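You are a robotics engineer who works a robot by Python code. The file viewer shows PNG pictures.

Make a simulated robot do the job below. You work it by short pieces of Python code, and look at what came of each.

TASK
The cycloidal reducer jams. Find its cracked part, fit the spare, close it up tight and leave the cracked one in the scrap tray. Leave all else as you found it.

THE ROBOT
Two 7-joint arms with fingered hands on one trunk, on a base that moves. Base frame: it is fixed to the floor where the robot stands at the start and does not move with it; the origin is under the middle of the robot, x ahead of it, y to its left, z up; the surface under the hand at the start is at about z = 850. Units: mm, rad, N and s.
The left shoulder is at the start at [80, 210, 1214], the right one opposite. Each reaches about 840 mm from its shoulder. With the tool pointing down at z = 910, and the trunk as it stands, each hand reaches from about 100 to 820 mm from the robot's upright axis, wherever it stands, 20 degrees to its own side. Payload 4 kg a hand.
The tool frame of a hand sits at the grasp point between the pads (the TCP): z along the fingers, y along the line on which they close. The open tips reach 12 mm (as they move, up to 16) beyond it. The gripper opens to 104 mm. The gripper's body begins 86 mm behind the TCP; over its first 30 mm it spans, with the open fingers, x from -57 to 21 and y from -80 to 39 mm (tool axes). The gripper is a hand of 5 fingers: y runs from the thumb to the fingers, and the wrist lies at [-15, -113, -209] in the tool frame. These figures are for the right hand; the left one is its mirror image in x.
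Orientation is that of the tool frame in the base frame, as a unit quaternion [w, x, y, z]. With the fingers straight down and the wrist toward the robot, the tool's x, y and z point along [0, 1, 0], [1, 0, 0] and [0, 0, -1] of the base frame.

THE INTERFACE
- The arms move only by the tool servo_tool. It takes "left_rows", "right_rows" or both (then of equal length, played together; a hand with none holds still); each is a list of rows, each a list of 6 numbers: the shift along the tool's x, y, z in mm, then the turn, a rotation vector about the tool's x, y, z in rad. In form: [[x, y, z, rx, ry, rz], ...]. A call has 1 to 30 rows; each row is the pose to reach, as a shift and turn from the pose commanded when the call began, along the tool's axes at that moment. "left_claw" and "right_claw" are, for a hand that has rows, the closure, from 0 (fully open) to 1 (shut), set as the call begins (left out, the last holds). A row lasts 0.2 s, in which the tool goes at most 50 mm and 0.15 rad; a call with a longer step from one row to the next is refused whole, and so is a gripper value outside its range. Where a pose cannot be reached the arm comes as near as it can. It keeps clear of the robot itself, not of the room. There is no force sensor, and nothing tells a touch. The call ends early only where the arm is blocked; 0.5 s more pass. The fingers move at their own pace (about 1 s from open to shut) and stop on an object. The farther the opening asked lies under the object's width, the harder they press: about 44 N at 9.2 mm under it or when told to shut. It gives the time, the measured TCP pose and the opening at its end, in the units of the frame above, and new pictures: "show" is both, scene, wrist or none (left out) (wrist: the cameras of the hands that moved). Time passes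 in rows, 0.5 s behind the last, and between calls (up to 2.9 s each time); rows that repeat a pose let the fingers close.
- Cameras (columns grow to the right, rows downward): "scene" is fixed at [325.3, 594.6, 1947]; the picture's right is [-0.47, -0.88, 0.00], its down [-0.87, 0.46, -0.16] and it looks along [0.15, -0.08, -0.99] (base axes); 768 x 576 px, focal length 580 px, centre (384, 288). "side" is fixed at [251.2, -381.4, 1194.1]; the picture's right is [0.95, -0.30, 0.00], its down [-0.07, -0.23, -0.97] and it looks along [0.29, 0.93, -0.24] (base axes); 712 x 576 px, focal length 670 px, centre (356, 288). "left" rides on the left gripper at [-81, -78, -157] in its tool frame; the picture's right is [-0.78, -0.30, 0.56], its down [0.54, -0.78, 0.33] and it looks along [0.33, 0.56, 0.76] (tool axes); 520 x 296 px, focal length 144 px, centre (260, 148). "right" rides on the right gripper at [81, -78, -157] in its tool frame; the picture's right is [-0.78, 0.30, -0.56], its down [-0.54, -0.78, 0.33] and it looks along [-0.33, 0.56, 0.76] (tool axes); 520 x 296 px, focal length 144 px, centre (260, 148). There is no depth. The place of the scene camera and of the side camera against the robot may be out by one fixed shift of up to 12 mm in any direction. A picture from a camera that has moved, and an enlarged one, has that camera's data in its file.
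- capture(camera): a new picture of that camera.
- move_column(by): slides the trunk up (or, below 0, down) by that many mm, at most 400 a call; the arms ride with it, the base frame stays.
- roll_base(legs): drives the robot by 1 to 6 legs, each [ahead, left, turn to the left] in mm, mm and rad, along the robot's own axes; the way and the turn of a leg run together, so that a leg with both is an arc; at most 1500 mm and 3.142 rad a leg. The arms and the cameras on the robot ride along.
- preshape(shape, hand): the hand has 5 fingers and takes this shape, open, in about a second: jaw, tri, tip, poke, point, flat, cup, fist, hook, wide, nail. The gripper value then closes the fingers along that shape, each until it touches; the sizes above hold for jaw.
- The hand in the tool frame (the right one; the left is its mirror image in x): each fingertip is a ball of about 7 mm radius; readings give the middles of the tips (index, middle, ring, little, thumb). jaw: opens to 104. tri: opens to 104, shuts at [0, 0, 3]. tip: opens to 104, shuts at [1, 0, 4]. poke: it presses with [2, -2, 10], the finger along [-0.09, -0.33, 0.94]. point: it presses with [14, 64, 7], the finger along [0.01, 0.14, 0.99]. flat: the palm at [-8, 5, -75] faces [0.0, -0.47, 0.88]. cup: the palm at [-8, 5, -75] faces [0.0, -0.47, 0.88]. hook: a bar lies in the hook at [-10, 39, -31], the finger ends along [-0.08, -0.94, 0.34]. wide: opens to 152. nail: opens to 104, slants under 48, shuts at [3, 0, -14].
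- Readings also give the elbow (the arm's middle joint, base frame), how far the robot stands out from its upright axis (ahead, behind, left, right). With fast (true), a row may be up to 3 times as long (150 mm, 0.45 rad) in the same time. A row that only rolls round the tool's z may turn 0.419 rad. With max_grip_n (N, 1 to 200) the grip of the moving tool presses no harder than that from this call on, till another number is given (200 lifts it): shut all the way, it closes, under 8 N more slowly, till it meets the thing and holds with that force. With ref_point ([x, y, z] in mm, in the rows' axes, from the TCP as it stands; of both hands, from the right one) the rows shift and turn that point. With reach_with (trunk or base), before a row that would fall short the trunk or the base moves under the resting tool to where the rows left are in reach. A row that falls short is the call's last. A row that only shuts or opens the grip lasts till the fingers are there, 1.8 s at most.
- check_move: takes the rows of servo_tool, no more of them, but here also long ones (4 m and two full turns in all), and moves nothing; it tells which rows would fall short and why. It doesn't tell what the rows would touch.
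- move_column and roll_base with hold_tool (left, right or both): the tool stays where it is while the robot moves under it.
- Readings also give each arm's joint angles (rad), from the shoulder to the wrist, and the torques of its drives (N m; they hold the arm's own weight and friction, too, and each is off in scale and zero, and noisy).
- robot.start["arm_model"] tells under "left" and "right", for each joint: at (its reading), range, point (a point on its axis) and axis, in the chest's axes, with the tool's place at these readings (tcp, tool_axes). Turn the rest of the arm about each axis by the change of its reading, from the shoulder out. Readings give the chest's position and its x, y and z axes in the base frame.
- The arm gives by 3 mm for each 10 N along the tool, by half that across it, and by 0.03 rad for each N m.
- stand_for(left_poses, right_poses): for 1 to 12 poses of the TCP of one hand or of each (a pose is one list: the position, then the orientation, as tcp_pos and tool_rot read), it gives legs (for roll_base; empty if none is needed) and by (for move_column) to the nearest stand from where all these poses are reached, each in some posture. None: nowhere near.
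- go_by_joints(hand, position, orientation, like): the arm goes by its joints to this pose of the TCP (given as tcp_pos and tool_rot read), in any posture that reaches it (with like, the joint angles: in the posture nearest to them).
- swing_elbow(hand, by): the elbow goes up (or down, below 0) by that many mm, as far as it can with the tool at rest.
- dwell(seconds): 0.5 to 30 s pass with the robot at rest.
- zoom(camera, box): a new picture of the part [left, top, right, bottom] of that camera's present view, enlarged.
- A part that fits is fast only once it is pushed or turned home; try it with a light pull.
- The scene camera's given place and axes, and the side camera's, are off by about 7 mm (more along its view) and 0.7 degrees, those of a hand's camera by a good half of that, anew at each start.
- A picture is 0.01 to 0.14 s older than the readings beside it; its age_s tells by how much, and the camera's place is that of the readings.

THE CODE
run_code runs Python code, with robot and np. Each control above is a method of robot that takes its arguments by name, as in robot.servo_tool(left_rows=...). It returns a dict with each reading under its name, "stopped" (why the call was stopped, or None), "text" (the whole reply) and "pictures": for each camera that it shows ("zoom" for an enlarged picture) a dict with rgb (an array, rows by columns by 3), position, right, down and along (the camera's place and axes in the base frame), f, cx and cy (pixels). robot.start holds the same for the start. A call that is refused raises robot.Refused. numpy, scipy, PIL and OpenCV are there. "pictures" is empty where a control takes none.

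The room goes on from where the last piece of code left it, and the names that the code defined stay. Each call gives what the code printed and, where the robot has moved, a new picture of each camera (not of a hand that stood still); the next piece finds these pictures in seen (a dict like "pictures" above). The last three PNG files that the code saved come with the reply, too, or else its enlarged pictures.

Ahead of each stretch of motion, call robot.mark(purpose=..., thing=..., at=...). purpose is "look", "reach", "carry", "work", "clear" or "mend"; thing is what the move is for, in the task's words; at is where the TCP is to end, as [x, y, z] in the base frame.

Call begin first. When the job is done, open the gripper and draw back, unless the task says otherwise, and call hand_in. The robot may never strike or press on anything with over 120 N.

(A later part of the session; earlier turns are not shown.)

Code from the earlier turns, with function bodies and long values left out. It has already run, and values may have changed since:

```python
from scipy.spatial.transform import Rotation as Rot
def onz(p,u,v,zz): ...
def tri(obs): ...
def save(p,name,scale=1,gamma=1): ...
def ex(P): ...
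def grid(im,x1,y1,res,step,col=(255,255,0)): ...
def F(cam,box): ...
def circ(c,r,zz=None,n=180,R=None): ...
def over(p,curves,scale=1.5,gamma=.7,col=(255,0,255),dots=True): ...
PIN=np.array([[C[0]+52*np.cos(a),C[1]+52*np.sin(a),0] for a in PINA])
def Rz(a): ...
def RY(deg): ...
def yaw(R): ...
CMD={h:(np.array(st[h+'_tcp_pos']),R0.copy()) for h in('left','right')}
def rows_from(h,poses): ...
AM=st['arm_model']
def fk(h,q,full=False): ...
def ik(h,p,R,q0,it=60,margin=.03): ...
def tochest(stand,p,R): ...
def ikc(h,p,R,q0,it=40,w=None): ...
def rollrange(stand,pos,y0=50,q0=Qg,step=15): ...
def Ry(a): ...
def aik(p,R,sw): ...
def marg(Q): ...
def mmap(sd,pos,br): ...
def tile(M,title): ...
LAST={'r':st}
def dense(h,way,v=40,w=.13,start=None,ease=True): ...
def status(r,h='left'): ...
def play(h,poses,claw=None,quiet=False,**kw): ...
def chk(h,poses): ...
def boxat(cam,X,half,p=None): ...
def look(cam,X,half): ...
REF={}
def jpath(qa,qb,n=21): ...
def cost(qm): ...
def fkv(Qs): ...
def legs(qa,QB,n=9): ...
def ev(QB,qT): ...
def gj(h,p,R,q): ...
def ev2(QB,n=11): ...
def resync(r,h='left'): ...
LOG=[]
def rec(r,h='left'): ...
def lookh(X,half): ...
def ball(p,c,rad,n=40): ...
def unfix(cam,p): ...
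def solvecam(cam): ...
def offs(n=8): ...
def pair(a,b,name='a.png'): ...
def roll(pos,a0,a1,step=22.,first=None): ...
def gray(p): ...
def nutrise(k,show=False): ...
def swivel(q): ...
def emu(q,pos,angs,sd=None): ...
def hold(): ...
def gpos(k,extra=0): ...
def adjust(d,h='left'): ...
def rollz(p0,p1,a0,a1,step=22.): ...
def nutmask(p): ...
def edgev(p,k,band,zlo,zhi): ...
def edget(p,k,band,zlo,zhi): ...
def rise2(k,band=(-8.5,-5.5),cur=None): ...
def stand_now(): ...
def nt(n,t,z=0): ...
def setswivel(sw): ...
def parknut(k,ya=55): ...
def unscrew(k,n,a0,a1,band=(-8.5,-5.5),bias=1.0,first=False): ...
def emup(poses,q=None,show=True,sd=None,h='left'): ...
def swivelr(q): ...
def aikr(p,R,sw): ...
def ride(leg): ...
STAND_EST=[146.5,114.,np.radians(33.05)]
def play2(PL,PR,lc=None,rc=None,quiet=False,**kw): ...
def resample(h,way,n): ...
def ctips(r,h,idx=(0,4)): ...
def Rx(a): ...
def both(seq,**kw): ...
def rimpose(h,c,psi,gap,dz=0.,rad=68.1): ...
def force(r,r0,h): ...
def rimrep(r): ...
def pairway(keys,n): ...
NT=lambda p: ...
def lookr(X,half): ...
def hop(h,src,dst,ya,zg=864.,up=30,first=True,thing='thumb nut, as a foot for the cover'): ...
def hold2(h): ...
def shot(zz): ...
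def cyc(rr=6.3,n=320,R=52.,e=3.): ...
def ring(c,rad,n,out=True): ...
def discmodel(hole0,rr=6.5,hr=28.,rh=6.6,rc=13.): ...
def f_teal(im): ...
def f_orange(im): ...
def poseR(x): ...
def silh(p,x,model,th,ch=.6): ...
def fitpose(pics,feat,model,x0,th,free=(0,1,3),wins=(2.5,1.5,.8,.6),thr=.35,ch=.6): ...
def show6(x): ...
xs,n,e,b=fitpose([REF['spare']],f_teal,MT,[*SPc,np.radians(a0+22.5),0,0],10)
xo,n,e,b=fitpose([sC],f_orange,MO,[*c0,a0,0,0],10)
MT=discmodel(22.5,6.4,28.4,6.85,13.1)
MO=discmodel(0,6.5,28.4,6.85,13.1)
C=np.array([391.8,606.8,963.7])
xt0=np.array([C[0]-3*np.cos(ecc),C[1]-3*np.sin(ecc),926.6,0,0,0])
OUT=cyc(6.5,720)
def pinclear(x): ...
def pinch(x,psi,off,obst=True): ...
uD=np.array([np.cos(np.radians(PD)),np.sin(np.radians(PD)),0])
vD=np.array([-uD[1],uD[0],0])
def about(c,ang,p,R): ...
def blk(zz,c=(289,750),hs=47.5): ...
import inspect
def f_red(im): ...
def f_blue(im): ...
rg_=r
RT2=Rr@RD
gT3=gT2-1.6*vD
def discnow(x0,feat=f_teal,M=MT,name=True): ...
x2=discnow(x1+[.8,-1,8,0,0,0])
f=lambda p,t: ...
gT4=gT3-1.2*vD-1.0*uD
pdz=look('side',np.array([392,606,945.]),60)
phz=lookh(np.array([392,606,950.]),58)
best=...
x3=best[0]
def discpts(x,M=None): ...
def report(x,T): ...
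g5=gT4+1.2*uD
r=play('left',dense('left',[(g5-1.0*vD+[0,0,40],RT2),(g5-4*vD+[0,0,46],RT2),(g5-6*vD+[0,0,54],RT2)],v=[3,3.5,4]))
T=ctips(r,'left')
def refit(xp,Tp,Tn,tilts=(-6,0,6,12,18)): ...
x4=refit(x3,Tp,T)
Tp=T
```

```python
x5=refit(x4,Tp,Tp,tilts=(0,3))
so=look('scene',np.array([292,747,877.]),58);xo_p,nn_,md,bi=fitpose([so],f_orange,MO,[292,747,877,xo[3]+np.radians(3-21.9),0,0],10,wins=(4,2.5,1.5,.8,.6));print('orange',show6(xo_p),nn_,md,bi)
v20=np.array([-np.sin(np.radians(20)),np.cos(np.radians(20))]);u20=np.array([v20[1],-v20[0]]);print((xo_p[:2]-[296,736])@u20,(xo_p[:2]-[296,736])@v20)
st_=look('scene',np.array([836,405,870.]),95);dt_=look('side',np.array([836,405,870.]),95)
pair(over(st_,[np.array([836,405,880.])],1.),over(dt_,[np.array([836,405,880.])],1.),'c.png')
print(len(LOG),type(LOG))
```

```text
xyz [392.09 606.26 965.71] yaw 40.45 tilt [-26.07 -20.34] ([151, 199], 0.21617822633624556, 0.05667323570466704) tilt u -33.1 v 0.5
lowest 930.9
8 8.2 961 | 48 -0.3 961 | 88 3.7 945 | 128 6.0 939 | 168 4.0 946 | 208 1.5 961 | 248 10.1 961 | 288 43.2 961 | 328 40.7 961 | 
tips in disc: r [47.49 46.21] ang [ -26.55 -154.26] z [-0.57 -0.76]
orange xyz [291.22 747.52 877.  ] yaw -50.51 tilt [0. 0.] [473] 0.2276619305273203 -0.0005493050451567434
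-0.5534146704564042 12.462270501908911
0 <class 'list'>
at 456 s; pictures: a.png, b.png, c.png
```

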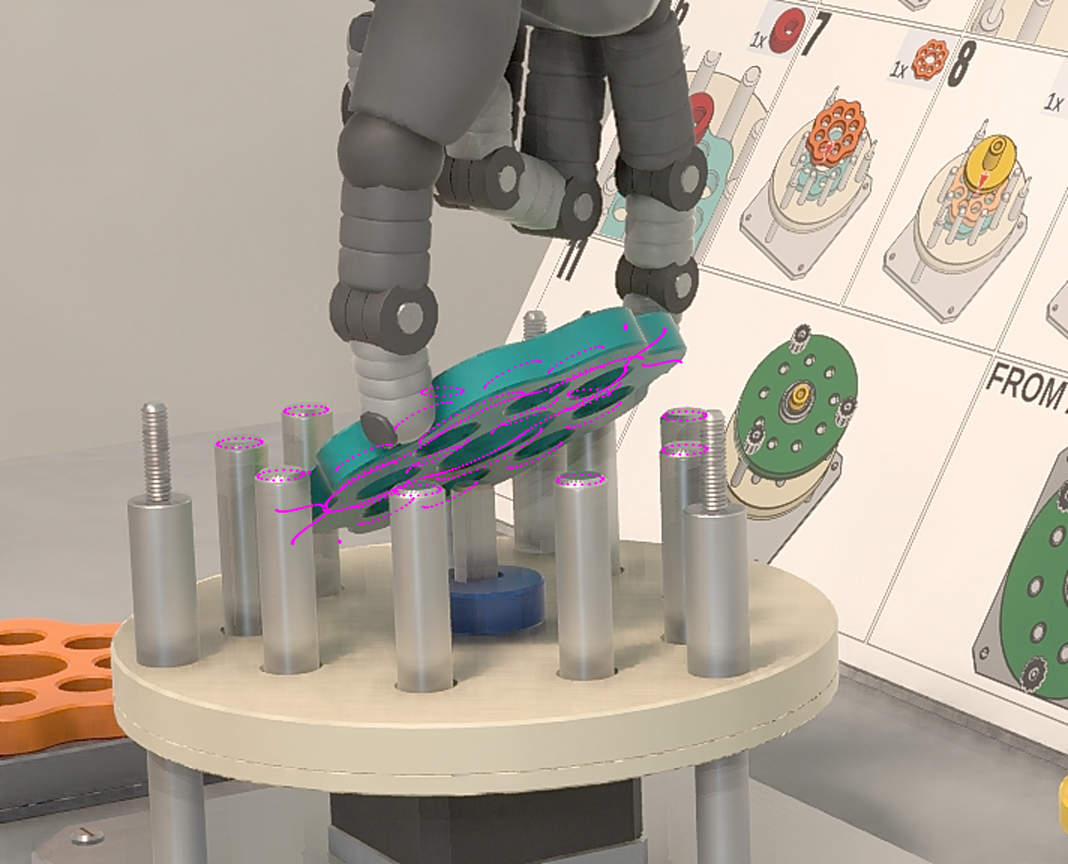

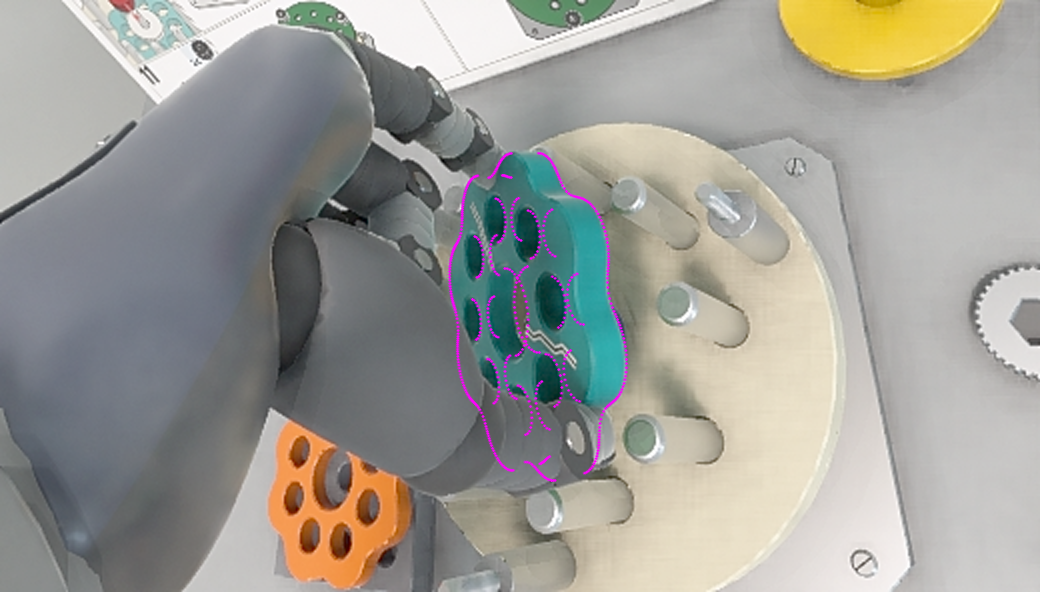

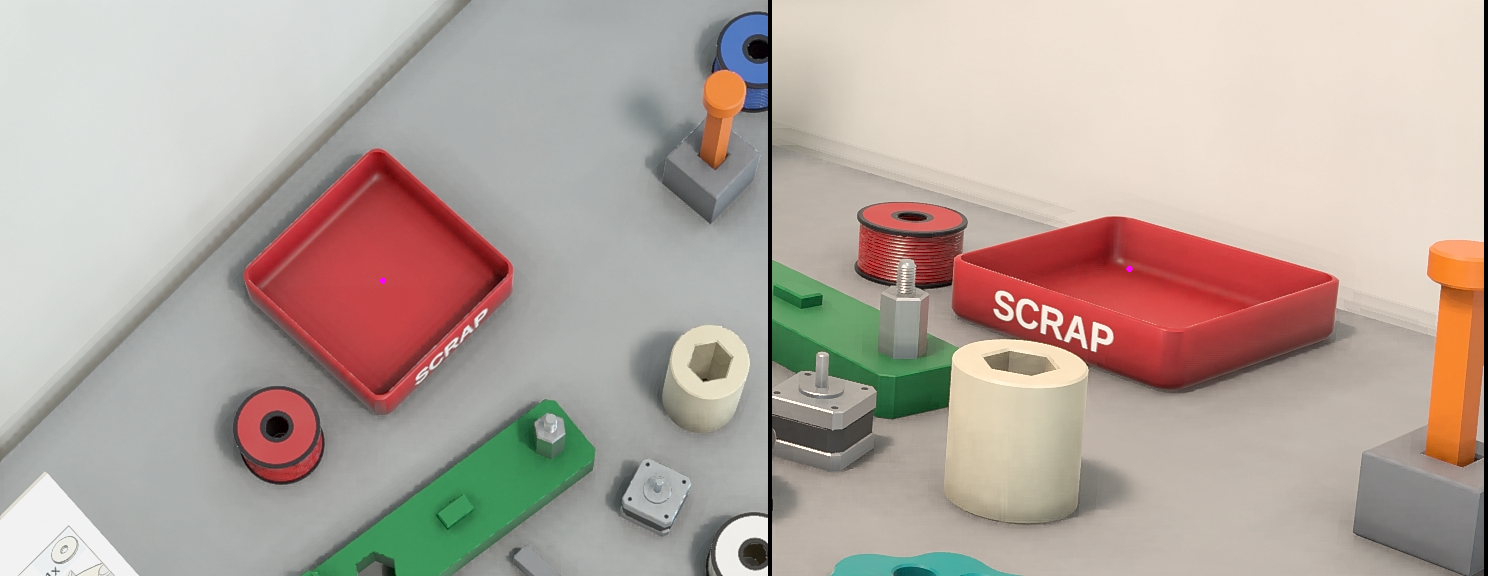

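```python
cs=[tri([(st_,*a),(dt_,b[0]-772,b[1])]) for a,b in [((378,151),(1119,217)),((512,270),(1337,279)),((383,400),(1170,333)),((246,273),(955,259))]]
for c_,e in cs: print(c_,np.round(e,1))
TRc=np.array([onz(st_,*a,880) for a in [(378,151),(512,270),(383,400),(246,273)]]);print(TRc,TRc.mean(0),[np.degrees(np.arctan2(*(TRc[i]-TRc[(i+1)%4])[1::-1])).round(1) for i in range(4)],[np.linalg.norm(TRc[i]-TRc[(i+1)%4]).round() for i in range(4)])
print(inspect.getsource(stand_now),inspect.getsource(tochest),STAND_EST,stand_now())
for psi in (96.9,98.9,100.9):
    for off in (7,8,9,10,11):
        print(psi,off,pinch(xt0,psi,off).round(1),pinch(np.r_[xo[:3],np.radians(18.1),0,0],psi,off).round(1))
q=np.array(LAST['r']['left_joint angles'])
for ya,zz in ((98.9,927),(-21,927),(-81,927)):
    R=RY(ya);emup(dense('left',[(C*[1,1,0]+[0,0,1020],R),(C*[1,1,0]+[0,0,zz],R)]),q)
```

```text
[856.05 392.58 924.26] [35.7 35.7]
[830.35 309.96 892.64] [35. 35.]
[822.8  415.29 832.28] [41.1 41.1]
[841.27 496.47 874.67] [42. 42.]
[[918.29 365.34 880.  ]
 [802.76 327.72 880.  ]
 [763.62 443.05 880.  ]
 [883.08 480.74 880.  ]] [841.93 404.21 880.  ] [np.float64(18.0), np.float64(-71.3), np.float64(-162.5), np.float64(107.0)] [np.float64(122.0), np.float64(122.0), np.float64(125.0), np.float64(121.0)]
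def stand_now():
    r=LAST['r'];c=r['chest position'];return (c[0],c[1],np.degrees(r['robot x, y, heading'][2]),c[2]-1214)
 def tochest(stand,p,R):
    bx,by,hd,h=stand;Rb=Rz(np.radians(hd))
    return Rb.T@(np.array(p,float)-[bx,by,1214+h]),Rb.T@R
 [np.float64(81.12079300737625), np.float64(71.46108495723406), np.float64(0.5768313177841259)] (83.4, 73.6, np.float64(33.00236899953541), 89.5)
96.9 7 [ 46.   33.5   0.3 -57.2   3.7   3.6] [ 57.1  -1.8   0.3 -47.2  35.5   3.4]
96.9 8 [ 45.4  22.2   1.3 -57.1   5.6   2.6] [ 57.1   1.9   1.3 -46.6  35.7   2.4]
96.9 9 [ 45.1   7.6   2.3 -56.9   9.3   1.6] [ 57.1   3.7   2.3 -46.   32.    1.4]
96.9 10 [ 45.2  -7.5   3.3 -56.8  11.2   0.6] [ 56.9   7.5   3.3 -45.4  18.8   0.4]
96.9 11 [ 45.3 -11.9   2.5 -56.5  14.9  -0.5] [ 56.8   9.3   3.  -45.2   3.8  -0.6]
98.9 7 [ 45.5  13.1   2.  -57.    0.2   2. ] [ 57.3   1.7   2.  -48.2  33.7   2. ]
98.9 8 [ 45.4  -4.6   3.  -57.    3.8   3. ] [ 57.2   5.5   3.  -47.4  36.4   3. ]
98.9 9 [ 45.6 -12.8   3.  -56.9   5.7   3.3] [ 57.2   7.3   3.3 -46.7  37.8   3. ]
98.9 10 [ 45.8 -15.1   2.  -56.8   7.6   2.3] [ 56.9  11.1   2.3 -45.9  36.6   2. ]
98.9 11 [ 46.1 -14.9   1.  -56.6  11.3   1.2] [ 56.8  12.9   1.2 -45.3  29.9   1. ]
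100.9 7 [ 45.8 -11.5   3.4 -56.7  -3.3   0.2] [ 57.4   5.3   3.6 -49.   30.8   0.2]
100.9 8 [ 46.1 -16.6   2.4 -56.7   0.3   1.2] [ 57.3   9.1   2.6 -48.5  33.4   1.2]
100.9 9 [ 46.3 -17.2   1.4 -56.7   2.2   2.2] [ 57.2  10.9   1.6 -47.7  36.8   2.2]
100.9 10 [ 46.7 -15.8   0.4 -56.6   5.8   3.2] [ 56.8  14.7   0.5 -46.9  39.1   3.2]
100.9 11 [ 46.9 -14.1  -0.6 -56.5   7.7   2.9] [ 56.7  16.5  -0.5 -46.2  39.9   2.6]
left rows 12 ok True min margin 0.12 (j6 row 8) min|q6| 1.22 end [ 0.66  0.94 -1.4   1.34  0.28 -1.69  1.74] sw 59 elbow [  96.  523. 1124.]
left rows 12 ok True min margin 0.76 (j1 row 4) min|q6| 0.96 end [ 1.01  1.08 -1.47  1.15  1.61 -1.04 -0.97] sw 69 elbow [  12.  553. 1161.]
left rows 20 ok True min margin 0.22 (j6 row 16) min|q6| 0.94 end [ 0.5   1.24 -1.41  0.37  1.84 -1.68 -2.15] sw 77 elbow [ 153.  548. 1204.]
at 456 s; pictures: none, as the robot has not moved
```

```python
cs=[tri([(st_,*a),(dt_,b[0]-772,b[1])]) for a,b in [((378,151),(1337,279)),((512,270),(1170,333)),((383,400),(955,259)),((246,273),(1119,217))]]
for c_,e in cs: print(c_,np.round(e,1))
TRAY=np.mean([c_ for c_,e in cs],0);print(TRAY)
def uv(psi): a=np.radians(psi);return np.array([np.cos(a),np.sin(a),0]),np.array([-np.sin(a),np.cos(a),0])
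def RYr(psi,roll): return Rot.from_rotvec(np.radians(roll)*uv(psi)[0]).as_matrix()@RY(psi)
q=np.array(LAST['r']['left_joint angles']);sd0=stand_now();rg=np.array(AM['left']['range'])
def run(poses,q,sd):
    m=9
    for p,R in poses:
        q,ok=ik('left',*tochest(sd,p,R),q,it=15,margin=0.0)
        if not ok: return -1,q
        m=min(m,np.minimum(q-rg[:,0],rg[:,1]-q).min())
    return m,q
pA_=CMD['left'][0]+[0,0,70];mA,qA=run(dense('left',[(pA_,RT2)]),q,sd0)
for (bx,by,hd) in [(140,100,33),(170,110,33),(140,90,20),(170,100,20),(200,110,15),(200,130,25),(120,90,10)]:
    sd=(bx,by,hd,sd0[3]);Q=Rz(np.radians(hd-sd0[2]));pB=Q@(pA_-[sd0[0],sd0[1],0])+[bx,by,0];RB=Q@RT2;out=[]
    for psi,ro in ((30,0),(45,0),(60,0),(45,15),(-20,20)):
        u,v=uv(psi);tp=np.r_[TRAY[:2],864]-16*v-8*np.array([.94,.33,0])
        m,q2=run(dense('left',[(tp+[0,0,110],RYr(psi,ro)),(tp,RYr(psi,ro))],start=(pB,RB),v=50,w=.2),qA,sd);out.append('%.2f(j4 %.2f)'%(m,q2[3]))
    o2=[]
    for psi in (21.5,66.5):
        tp=np.r_[xs[:2],860]+9*uv(psi)[1]
        m,q2=run(dense('left',[(tp+[0,0,130],RY(psi)),(tp,RY(psi))],start=(pB,RB),v=50,w=.2),qA,sd);o2.append('%.2f(j4 %.2f sw %d)'%(m,q2[3],swivel(q2)))
    print((bx,by,hd),out,o2)
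print(rg)
```

```text
[919.73 364.62 879.08] [0.9 0.9]
[802.77 327.69 878.46] [0.7 0.7]
[764.14 442.82 879.99] [0.5 0.5]
[883.2  480.71 879.76] [0. 0.]
[842.46 403.96 879.32]
(140, 100, 33) ['-1.00(j4 0.03)', '-1.00(j4 0.03)', '-1.00(j4 0.03)', '-1.00(j4 0.03)', '-1.00(j4 0.03)'] ['0.44(j4 1.13 sw 67)', '0.06(j4 0.68 sw 63)']
(170, 110, 33) ['-1.00(j4 0.03)', '-1.00(j4 0.03)', '-1.00(j4 0.03)', '-1.00(j4 0.03)', '-1.00(j4 0.03)'] ['0.38(j4 1.24 sw 66)', '0.00(j4 0.82 sw 64)']
(140, 90, 20) ['-1.00(j4 0.03)', '-1.00(j4 0.03)', '-1.00(j4 0.03)', '-1.00(j4 0.03)', '-1.00(j4 0.03)'] ['0.38(j4 1.35 sw 65)', '0.00(j4 0.97 sw 65)']
(170, 100, 20) ['-1.00(j4 0.03)', '-1.00(j4 0.03)', '-1.00(j4 0.03)', '-1.00(j4 0.03)', '0.30(j4 0.34)'] ['0.30(j4 1.43 sw 63)', '0.00(j4 1.07 sw 74)']
(200, 110, 15) ['0.52(j4 0.56)', '0.33(j4 0.37)', '-1.00(j4 0.03)', '-1.00(j4 0.03)', '0.75(j4 0.78)'] ['0.20(j4 1.57 sw 60)', '0.00(j4 1.23 sw 82)']
(200, 130, 25) ['-1.00(j4 0.03)', '-1.00(j4 0.03)', '-1.00(j4 0.03)', '-1.00(j4 0.03)', '0.44(j4 0.48)'] ['0.25(j4 1.41 sw 62)', '0.00(j4 1.02 sw 77)']
(120, 90, 10) ['-1.00(j4 0.03)', '-1.00(j4 0.03)', '-1.00(j4 0.03)', '-1.00(j4 0.03)', '0.09(j4 0.12)'] ['0.35(j4 1.42 sw 64)', '0.01(j4 1.06 sw 70)']
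[[-1.87  1.87]
 [-1.15  2.16]
 [-2.57  2.57]
 [ 0.03  2.57]
 [-2.86  2.86]
 [-2.01  2.01]
 [-3.    3.  ]]
at 456 s; pictures: none, as the robot has not moved
```

```python
ST_HOME=list(STAND_EST);tgt=(165.,95.,np.radians(17))
def legto(tgt):
    x0,y0,h0=STAND_EST;th=tgt[2]-h0;M=np.array([[np.sin(th),-(1-np.cos(th))],[1-np.cos(th),np.sin(th)]])/th
    return list(np.linalg.solve(M,Rz(h0)[:2,:2].T@(np.array(tgt[:2])-[x0,y0])))+[th]
leg=legto(tgt);print(leg)
# disc in the hand
pH,RH=CMD['left'];dHc=RH.T@(x5[:3]-pH);dHR=RH.T@poseR(x5);print(dHc)
p0=pH.copy()
way=[(p0+[0,0,18],RT2),(p0+[2,-3,58],RT2),((415,560,1052),RYr(32,4)),((435,515,1050),RYr(18,10))]
ps_=dense('left',way,v=[8,18,25,28],w=.1);q=emup(ps_)
sd=(tgt[0],tgt[1],17,sd0[3]);Q=Rz(np.radians(17-sd0[2]));pB=Q@(np.array(way[-1][0])-[sd0[0],sd0[1],0])+[tgt[0],tgt[1],0];RB=Q@way[-1][1];print(pB)
RTr=RYr(-27,31);tp=np.r_[TRAY[:2]-6*np.array([.95,.31]),863]-RTr@dHc;print(tp,np.degrees(np.arccos((RTr@dHR)[2,2])))
q2=emup(dense('left',[(tp+[-30,0,110],RTr),(tp,RTr)],start=(pB,RB)),q,sd=sd)
tps=np.r_[xs[:2],860]+9*uv(21.5)[1]
q3=emup(dense('left',[(tp+[-30,0,110],RTr),(tps+[0,0,120],RY(21.5)),(tps,RY(21.5))],start=(tp,RTr)),q2,sd=sd)
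r=play('left',ps_);print(r['left_fingertips'])
assert r['left_width']>70
r=ride(leg);print(r['left_fingertips'])
```

```text
[np.float64(86.24389252877545), np.float64(-14.199272390697406), np.float64(-0.28012534494508984)]
[16.83 -1.49 14.99]
left rows 10 ok True min margin 0.69 (j6 row 6) min|q6| 1.17 end [ 0.84  1.25 -1.48  1.78  0.76 -1.29  0.62] sw 72 elbow [  60.  574. 1208.]
[ 624.66  422.37 1050.  ]
[828.03 381.7  867.18] 2.3841862605605666
left rows 9 ok True min margin 0.53 (j4 row 8) min|q6| 0.46 end [ 0.08  1.11 -1.62  0.57  0.71 -0.46  0.07] sw 84 elbow [ 420.  435. 1171.]
left rows 15 ok True min margin 0.30 (j6 row 10) min|q6| 0.53 end [ 0.12  0.76 -1.62  1.47  0.11 -1.44  1.57] sw 56 elbow [ 360.  418. 1087.]
t=460.9 left tcp [ 435.5  516.  1050.9] yaw 18.1 err [0.5 1.  0.9] rot err deg [-0.3   0.01  0.06] w 75.1 stopped None
[[-0.2, 41.7, 5.5], [8.2, -3.3, -58.9], [25.4, -4.0, -65.6], [37.0, -6.7, -70.2], [-0.3, -42.9, 3.7]]
t=463.5 left tcp [ 628.2  421.5 1049.4] yaw 1.9 err [ 0.49 -1.91 -0.6 ] rot err deg [ 0.15 -0.25 -0.02] w 75.1 stopped None
t=463.5 right tcp [ 629.   -73.9 1189.4] yaw 8.8 err [-1.93 -2.12 -0.6 ] rot err deg [-0.09  0.07 -0.19] w 92.0 stopped None
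[163.9, 95.2, 0.292] [np.float64(165.0), np.float64(95.0), np.float64(0.29670597283903605)] [167.0, 95.3, 1304.0]
[[-0.2, 41.7, 5.5], [8.2, -3.3, -58.9], [25.4, -4.0, -65.6], [37.0, -6.7, -70.2], [-0.9, -43.0, 2.9]]
at 464 s; pictures: scene, right, left, side
```

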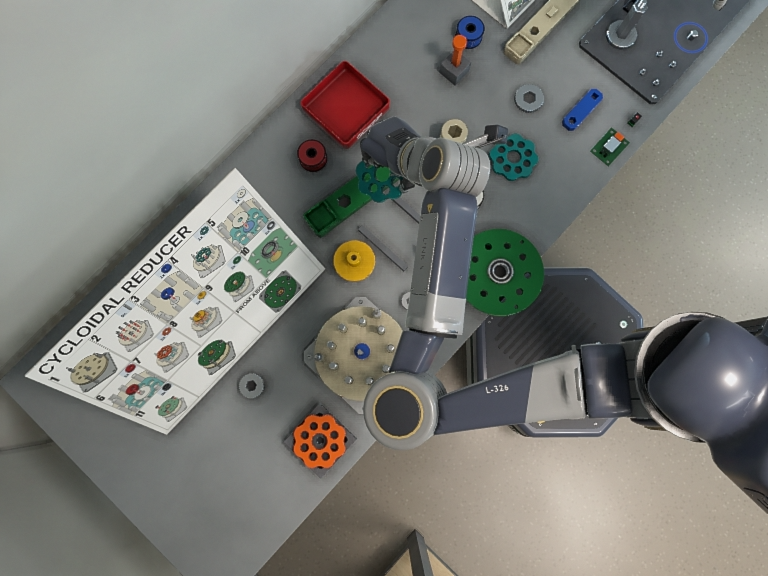

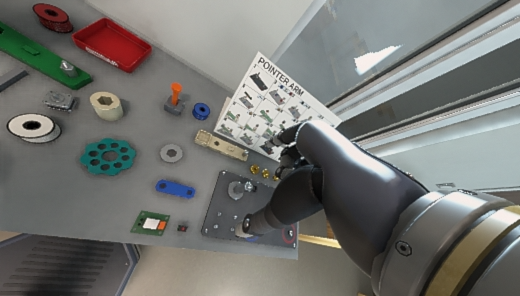

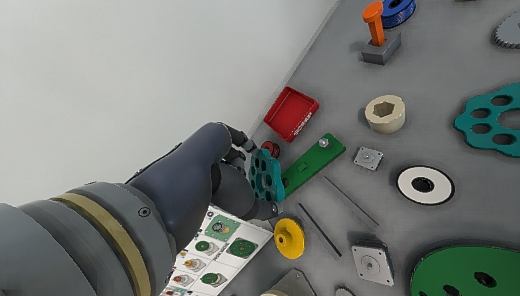

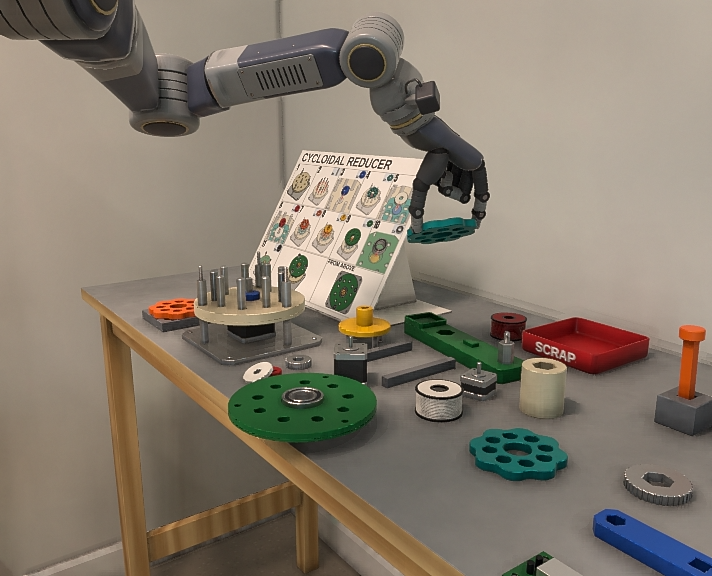

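```python
adjust([0,-1.8,0],'left');adjust([-1.5,-2,0],'right')
pH,RH=CMD['left']
def x_of(c,Rn):
    nz=Rn[:,2];ax=np.cross([0,0,1],nz);ax=ax/(np.linalg.norm(ax)+1e-9)*np.arccos(np.clip(nz[2],-1,1));Ry_=Rot.from_rotvec(ax).as_matrix().T@Rn
    return np.r_[c,np.arctan2(Ry_[1,0],Ry_[0,0]),ax[:2]]
x0=x_of(pH+RH@dHc,RH@dHR);a_=look('scene',x0[:3],60);b_=look('side',x0[:3],60)
o=fitpose([a_,b_],f_teal,MT,x0,10,free=(0,1,2,3,4,5),wins=(4,3,2,1.2,.8));print(show6(x0));print(show6(o[0]),o[1:])
RTr=RYr(-27,32);tp=np.r_[TRAY[:2]-4*np.array([.95,.31]),863]-RTr@dHc;print(tp)
way=[((730,398,1015),RYr(-12,20)),(tp+[-12,2,85],RYr(-25,30)),(tp+[0,0,55],RTr),(tp+[0,0,32],RTr)]
ps_=dense('left',way,v=[32,32,22,14],w=.11);q=emup(ps_)
r=play('left',ps_);print(r['left_fingertips'])
pH,RH=CMD['left'];x0=x_of(pH+RH@dHc,RH@dHR);a_=look('scene',x0[:3],95);b_=look('side',x0[:3],95)
o=fitpose([a_,b_],f_teal,MT,x0,10,free=(0,1,2,3,4,5),wins=(4,3,2,1.2,.8));print(show6(x0));print(show6(o[0]),o[1:])
pair(over(a_,[silh(a_,o[0],MT,10)[0]],1.2),over(b_,[silh(b_,o[0],MT,10)[0]],1.2),'a.png')
REF['s_empty']=look('scene',np.array([391.8,606.8,930]),58);REF['d_empty']=look('side',np.array([391.8,606.8,935]),55);pair(over(REF['s_empty'],[],1.2),over(REF['d_empty'],[],1.2),'b.png')
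```

```text
xyz [ 625.58  440.72 1038.16] yaw 2.31 tilt [-23.07   0.47]
xyz [ 627.27  438.7  1037.61] yaw 2.49 tilt [-23.22   1.53] ([112, 140], 0.2531748455021883, 0.024186340931074107)
[829.9  382.26 866.79]
left rows 11 ok True min margin 0.66 (j4 row 10) min|q6| 0.55 end [ 0.15  1.15 -1.63  0.7   0.66 -0.55  0.11] sw 84 elbow [ 421.  452. 1184.]
t=469.9 left tcp [830.6 383.8 900.3] yaw -26.8 err [0.7  1.54 1.51] rot err deg [ 0.21 -0.19  0.16] w 74.7 stopped None
[[-0.2, 41.7, 5.5], [8.2, -3.3, -58.9], [25.4, -4.0, -65.6], [37.0, -6.7, -70.2], [0.1, -42.5, 3.3]]
xyz [838.66 402.72 895.  ] yaw -26.40 tilt [-0.38  1.56]
xyz [837.83 401.96 894.79] yaw -26.19 tilt [-5.18  2.46] ([236, 116], 0.1768762074527085, 0.02113242031517156)
at 472 s; pictures: scene, left, side, a.png, b.png
```

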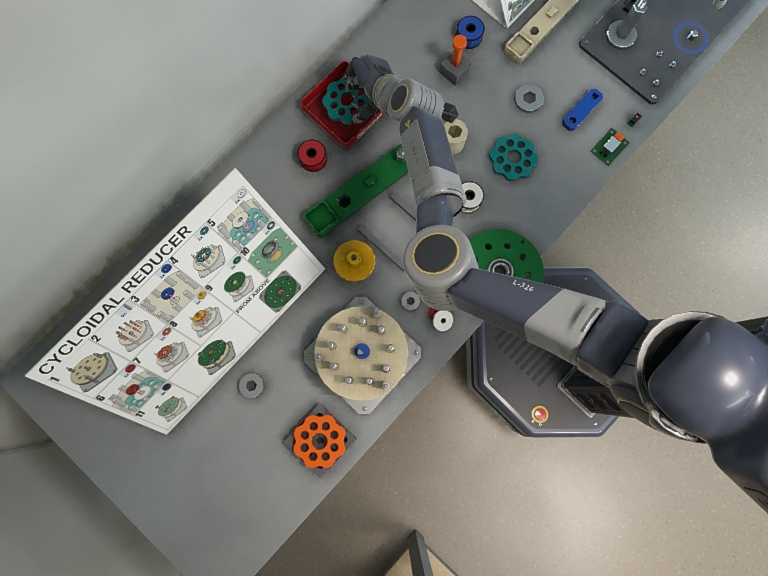

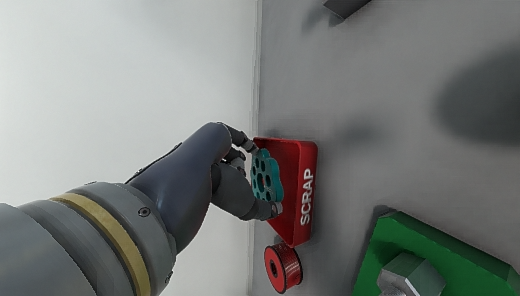

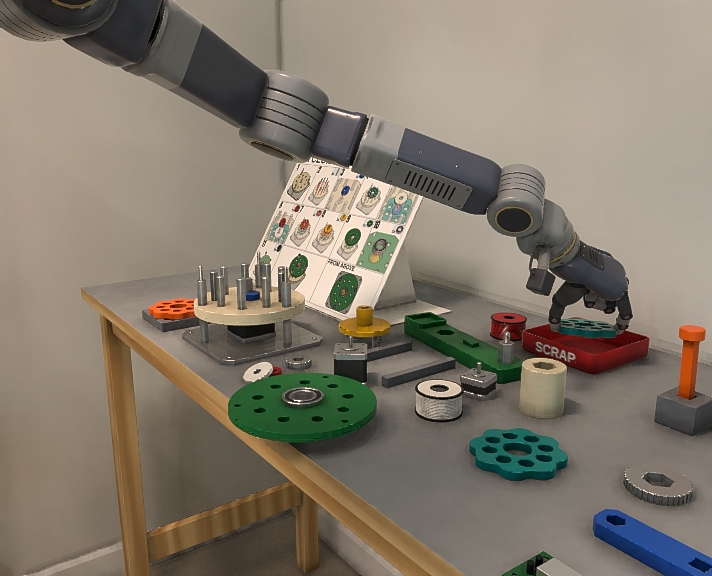

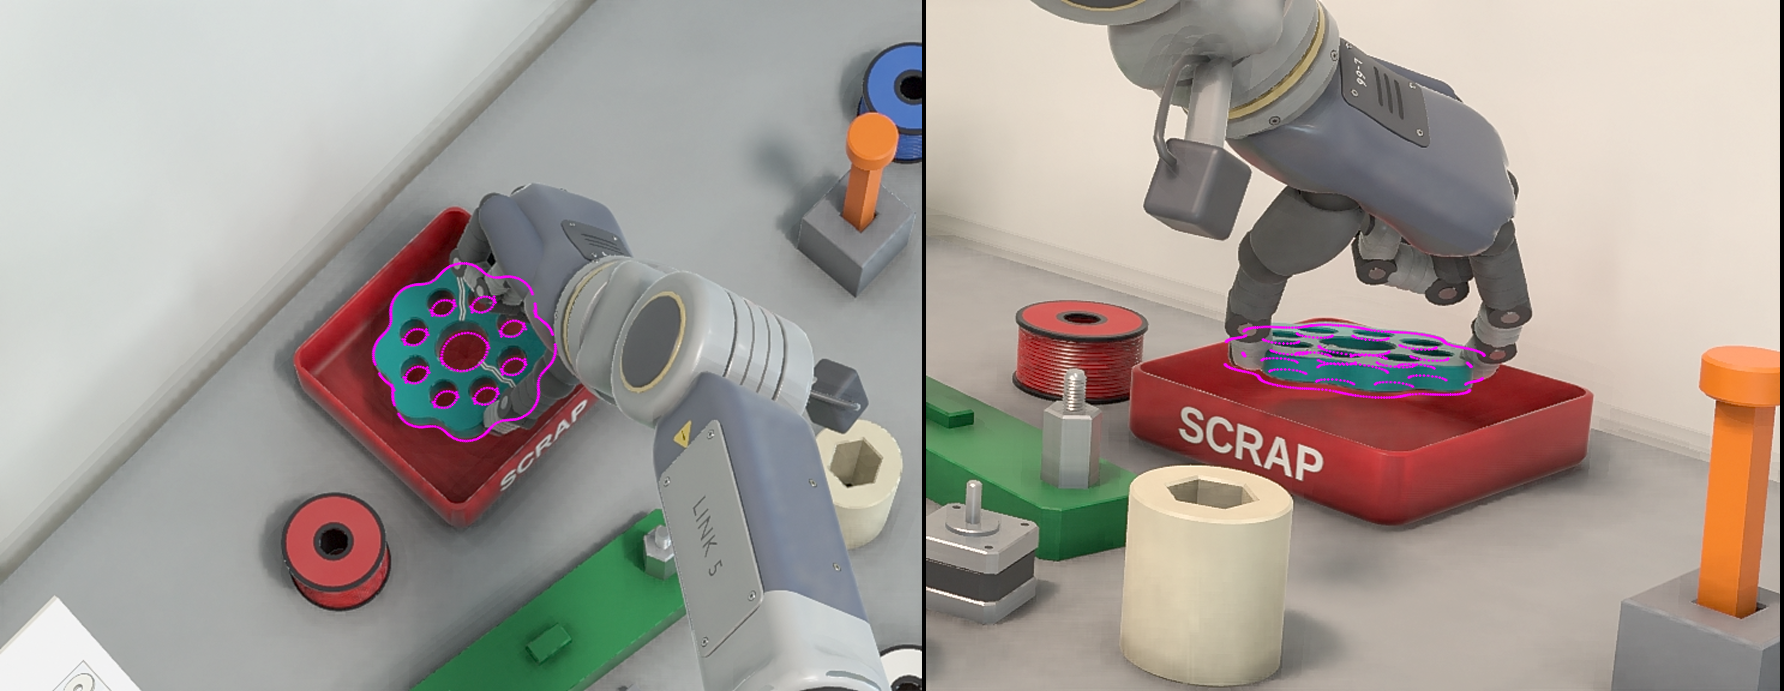

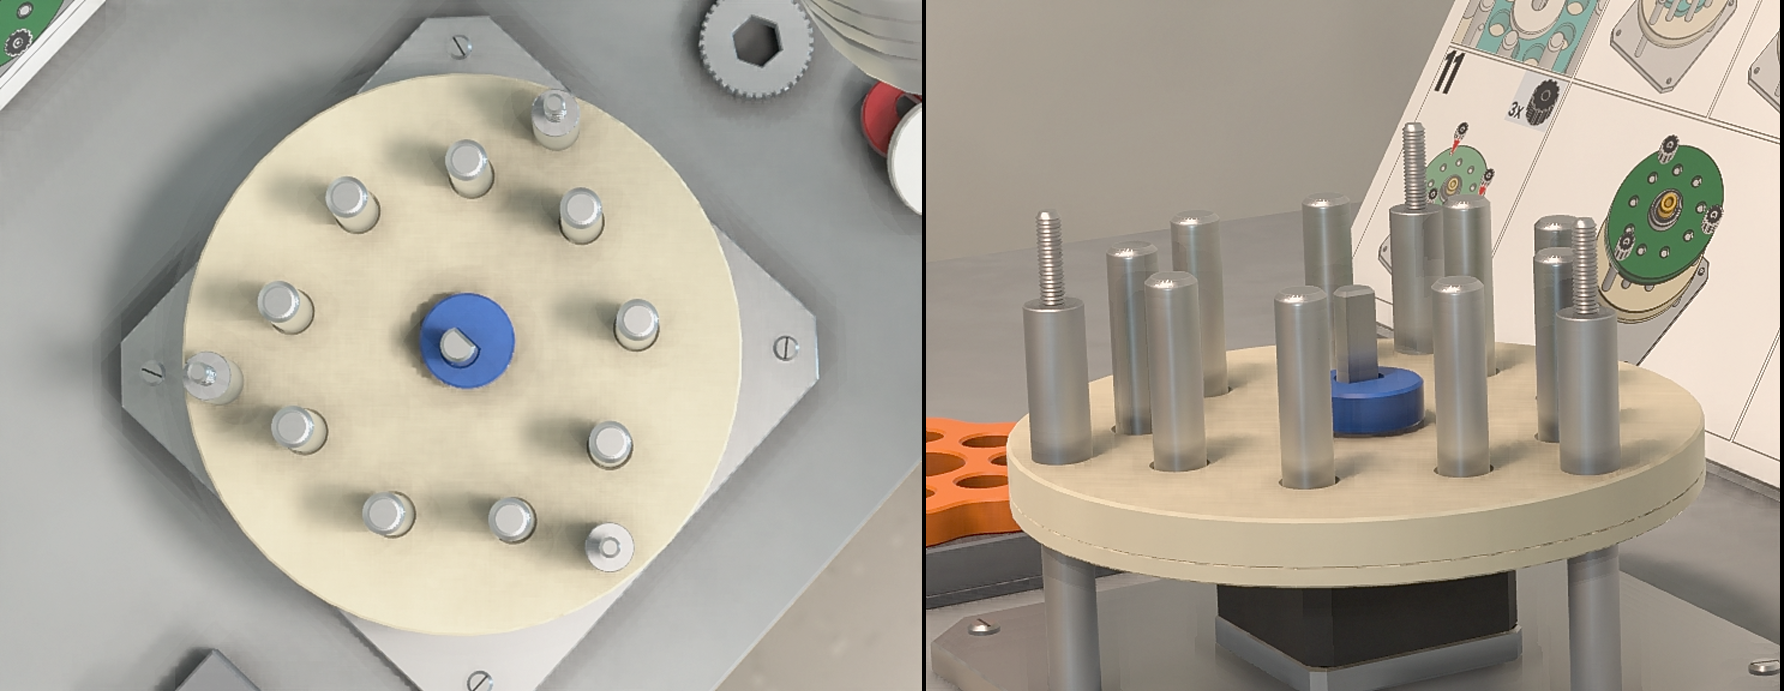

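```python
xh=o[0];pH,RH=CMD['left'];dHc=RH.T@(xh[:3]-pH);dHR=RH.T@poseR(xh);print(dHc)
uT,vT=uv(-27);RT3=RYr(-27,28)
tp=np.r_[TRAY[:2],0]+12*vT+1*uT-(RYr(-27,37)@dHc)*[1,1,0];tp[2]=867.5
def wall(P,r): d=P[:2]-TRAY[:2];return 62-max(abs(d@[.953,.303]),abs(d@[-.303,.953]))-r
for nm,pt,rad in (('thumb',[0,-48,3],7),('IP',[0,-54,-17],9.5),('index',[0,47,5],7),('DIP',[0,53,-10],8.5),('mid',[0,53,-20],8.5)):
    P_=tp+RT3@np.array(pt);print(nm,P_.round(1),round(wall(P_,rad),1))
print('disc',wall(tp+RYr(-27,37)@dHc,48.5))
ps_=dense('left',[(tp+[0,0,24],RT3),(tp+[0,0,8],RT3),(tp,RT3)],v=[10,8,4]);q=emup(ps_)
r0_=LAST['r'];r=play('left',ps_);print(r['left_fingertips'],force(r,r0_,'left'))
pH,RH=CMD['left'];x0=x_of(pH+RYr(-27,35)@dHc,RYr(-27,35)@dHR);a_=look('scene',x0[:3],85);b_=lookh(x0[:3],75)
o=fitpose([a_,b_],f_teal,MT,x0,10,free=(0,1,2,3,4,5),wins=(4,3,2,1.2,.8));print(show6(x0));print(show6(o[0]),o[1:])
pair(over(a_,[silh(a_,o[0],MT,10)[0]],1.2),over(b_,[],2),'a.png');save(look('side',x0[:3],90),'b.png',1.3)
```

```text
[15.82 -1.88 14.61]
thumb [798.6 417.3 864.9] 17.3
IP [789.  411.7 882.5] 3.9
index [883.7 375.  863.1] 14.9
DIP [885.8 366.  876.3] 4.2
mid [883.7 361.8 885.2] 0.8
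disc 4.356894826899222
left rows 7 ok True min margin 0.40 (j4 row 6) min|q6| 0.42 end [ 0.05  1.12 -1.57  0.43  0.98 -0.42 -0.21] sw 83 elbow [ 429.  426. 1174.]
t=475.9 left tcp [843.8 395.5 868. ] yaw -26.6 err [3.05 1.24 0.5 ] rot err deg [ 0.08 -0.38  0.37] w 74.6 stopped None
[[-0.2, 41.7, 5.5], [8.2, -3.3, -58.9], [25.4, -4.0, -65.6], [37.0, -6.7, -70.2], [0.1, -42.5, 3.3]] [ 2.32 -0.59 -2.18]
xyz [848.76 414.12 864.61] yaw -26.19 tilt [-2.51  1.1 ]
xyz [848.63 414.68 867.31] yaw -27.12 tilt [-1.66  2.64] ([208, 144], 0.25644337686611973, 0.09674838555287023)
at 478 s; pictures: scene, left, side, a.png, b.png
```

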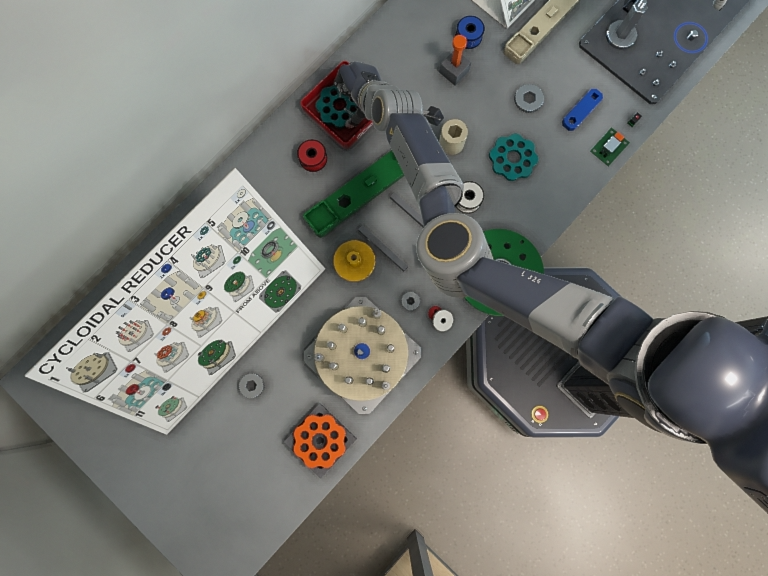

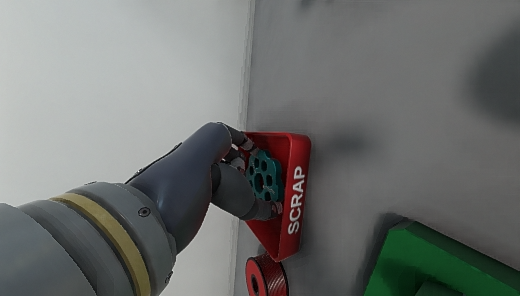

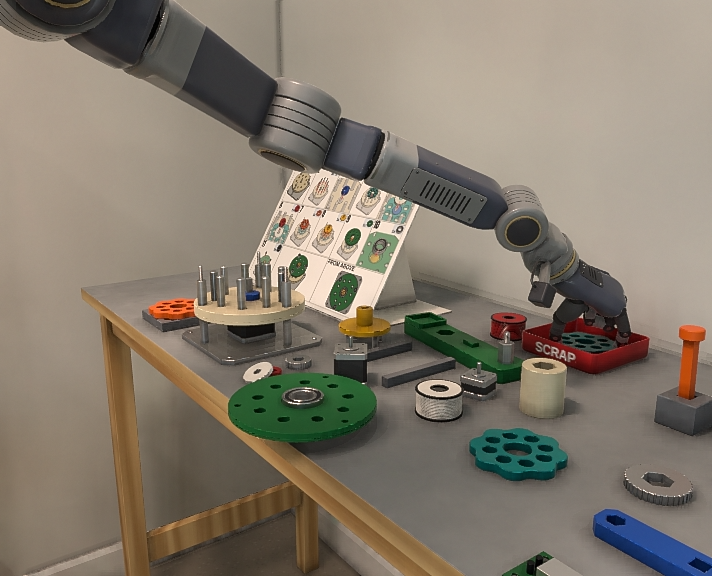

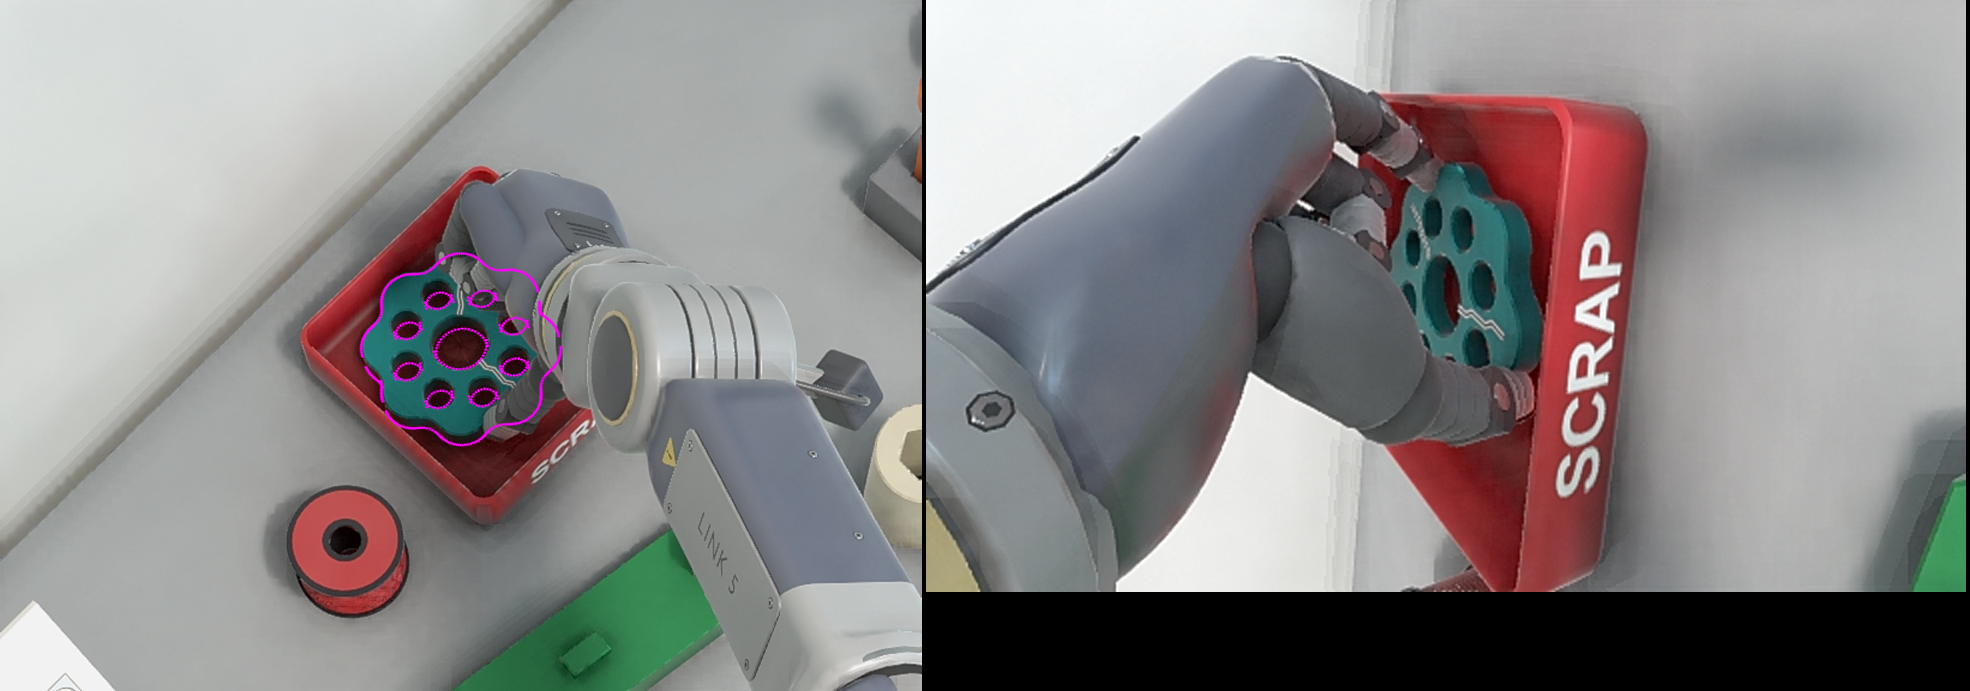

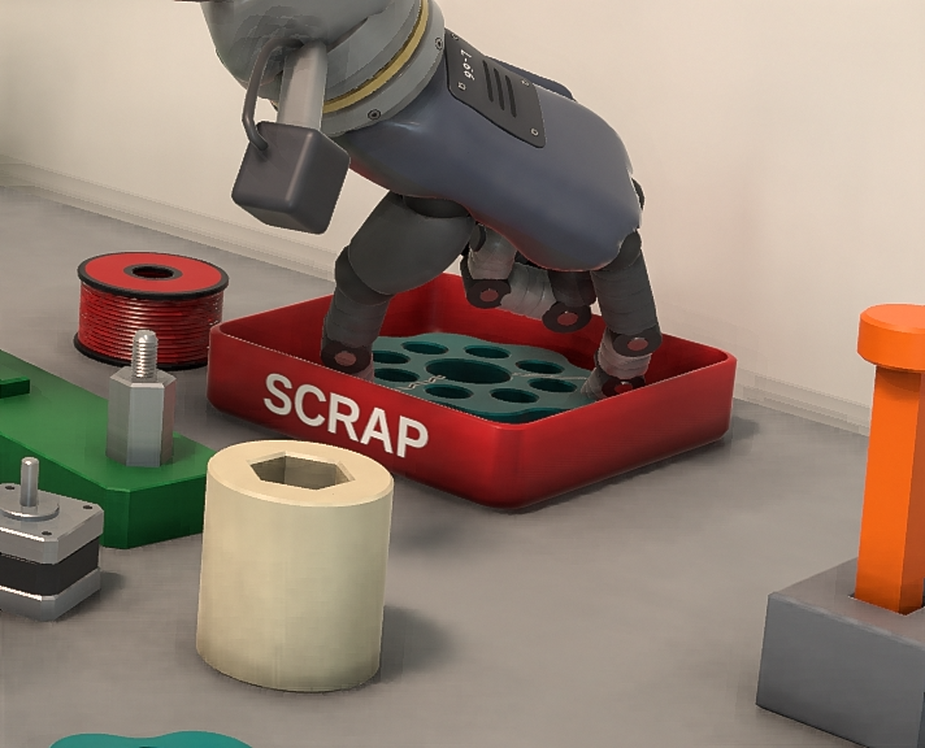

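```python
tp2=tp+[0,0,-2.2]
play('left',[(tp2,RT3)],quiet=True)
robot.mark(purpose='clear',thing='cracked disc',at=list(map(float,tp2+[-10,0,80])))
r=play('left',hold2('left'),claw=.15);print(r['left_fingertips'])
# blue cam and pin feet
se=REF['s_empty']
for rr_ in (13.,13.4):
    print(fitpose([se],f_blue,ring((0,0),rr_,120),[392.9,604.5,927.5,0,0,0],10,free=(0,1),ch=.3,thr=.25))
sb=look('scene',np.array([392.5,605,927.]),18);REF['s_blue']=sb
xb=fitpose([sb],f_blue,ring((0,0),13.2,120),[392.9,604.5,927.5,0,0,0],10,free=(0,1),ch=.3,thr=.25);print(xb);xb=xb[0]
save(over(sb,[circ(xb[:3],13.2,927.5,90),circ(C,5,949,40)],1.2),'a.png')
ss=look('scene',xs[:3],58);ds=look('side',xs[:3],58);o=fitpose([ss,ds],f_teal,MT,xs,10,free=(0,1,2,3));print(show6(o[0]),o[1:]);o=fitpose([ss],f_teal,MT,xs,10);print(show6(o[0]),o[1:])
pair(over(ss,[silh(ss,o[0],MT,10)[0]],1),over(ds,[silh(ds,o[0],MT,10)[0]],1),'b.png')
```

```text
t=482.6 left tcp [843.5 394.2 866.3] yaw -26.9 err [ 2.75 -0.06  1.  ] rot err deg [ 0.12 -0.33  0.12] w 90.7 stopped None
[[-0.4, 51.0, 4.4], [9.6, -3.8, -46.6], [24.8, -6.7, -55.5], [36.0, -7.7, -61.3], [0.8, -52.4, 2.6]]
(array([393.09, 605.37, 927.5 ,   0.  ,   0.  ,   0.  ]), [47], 0.08120368591789044, -0.00522129854296964)
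(array([393.42, 604.97, 927.5 ,   0.  ,   0.  ,   0.  ]), [72], 0.15267747628609601, -0.13577593162344953)
(array([393.28, 605.18, 927.5 ,   0.  ,   0.  ,   0.  ]), [61], 0.07120352715399565, -0.019834059011066718)
xyz [592.6  162.1  859.65] yaw 8.32 tilt [0. 0.] ([437, 314], 0.14257483677534386, 0.11520429635725843)
xyz [592.61 162.07 859.6 ] yaw 8.38 tilt [0. 0.] ([436], 0.20691563365918045, 0.17272707512576313)
at 484 s; pictures: scene, left, side, a.png, b.png
```

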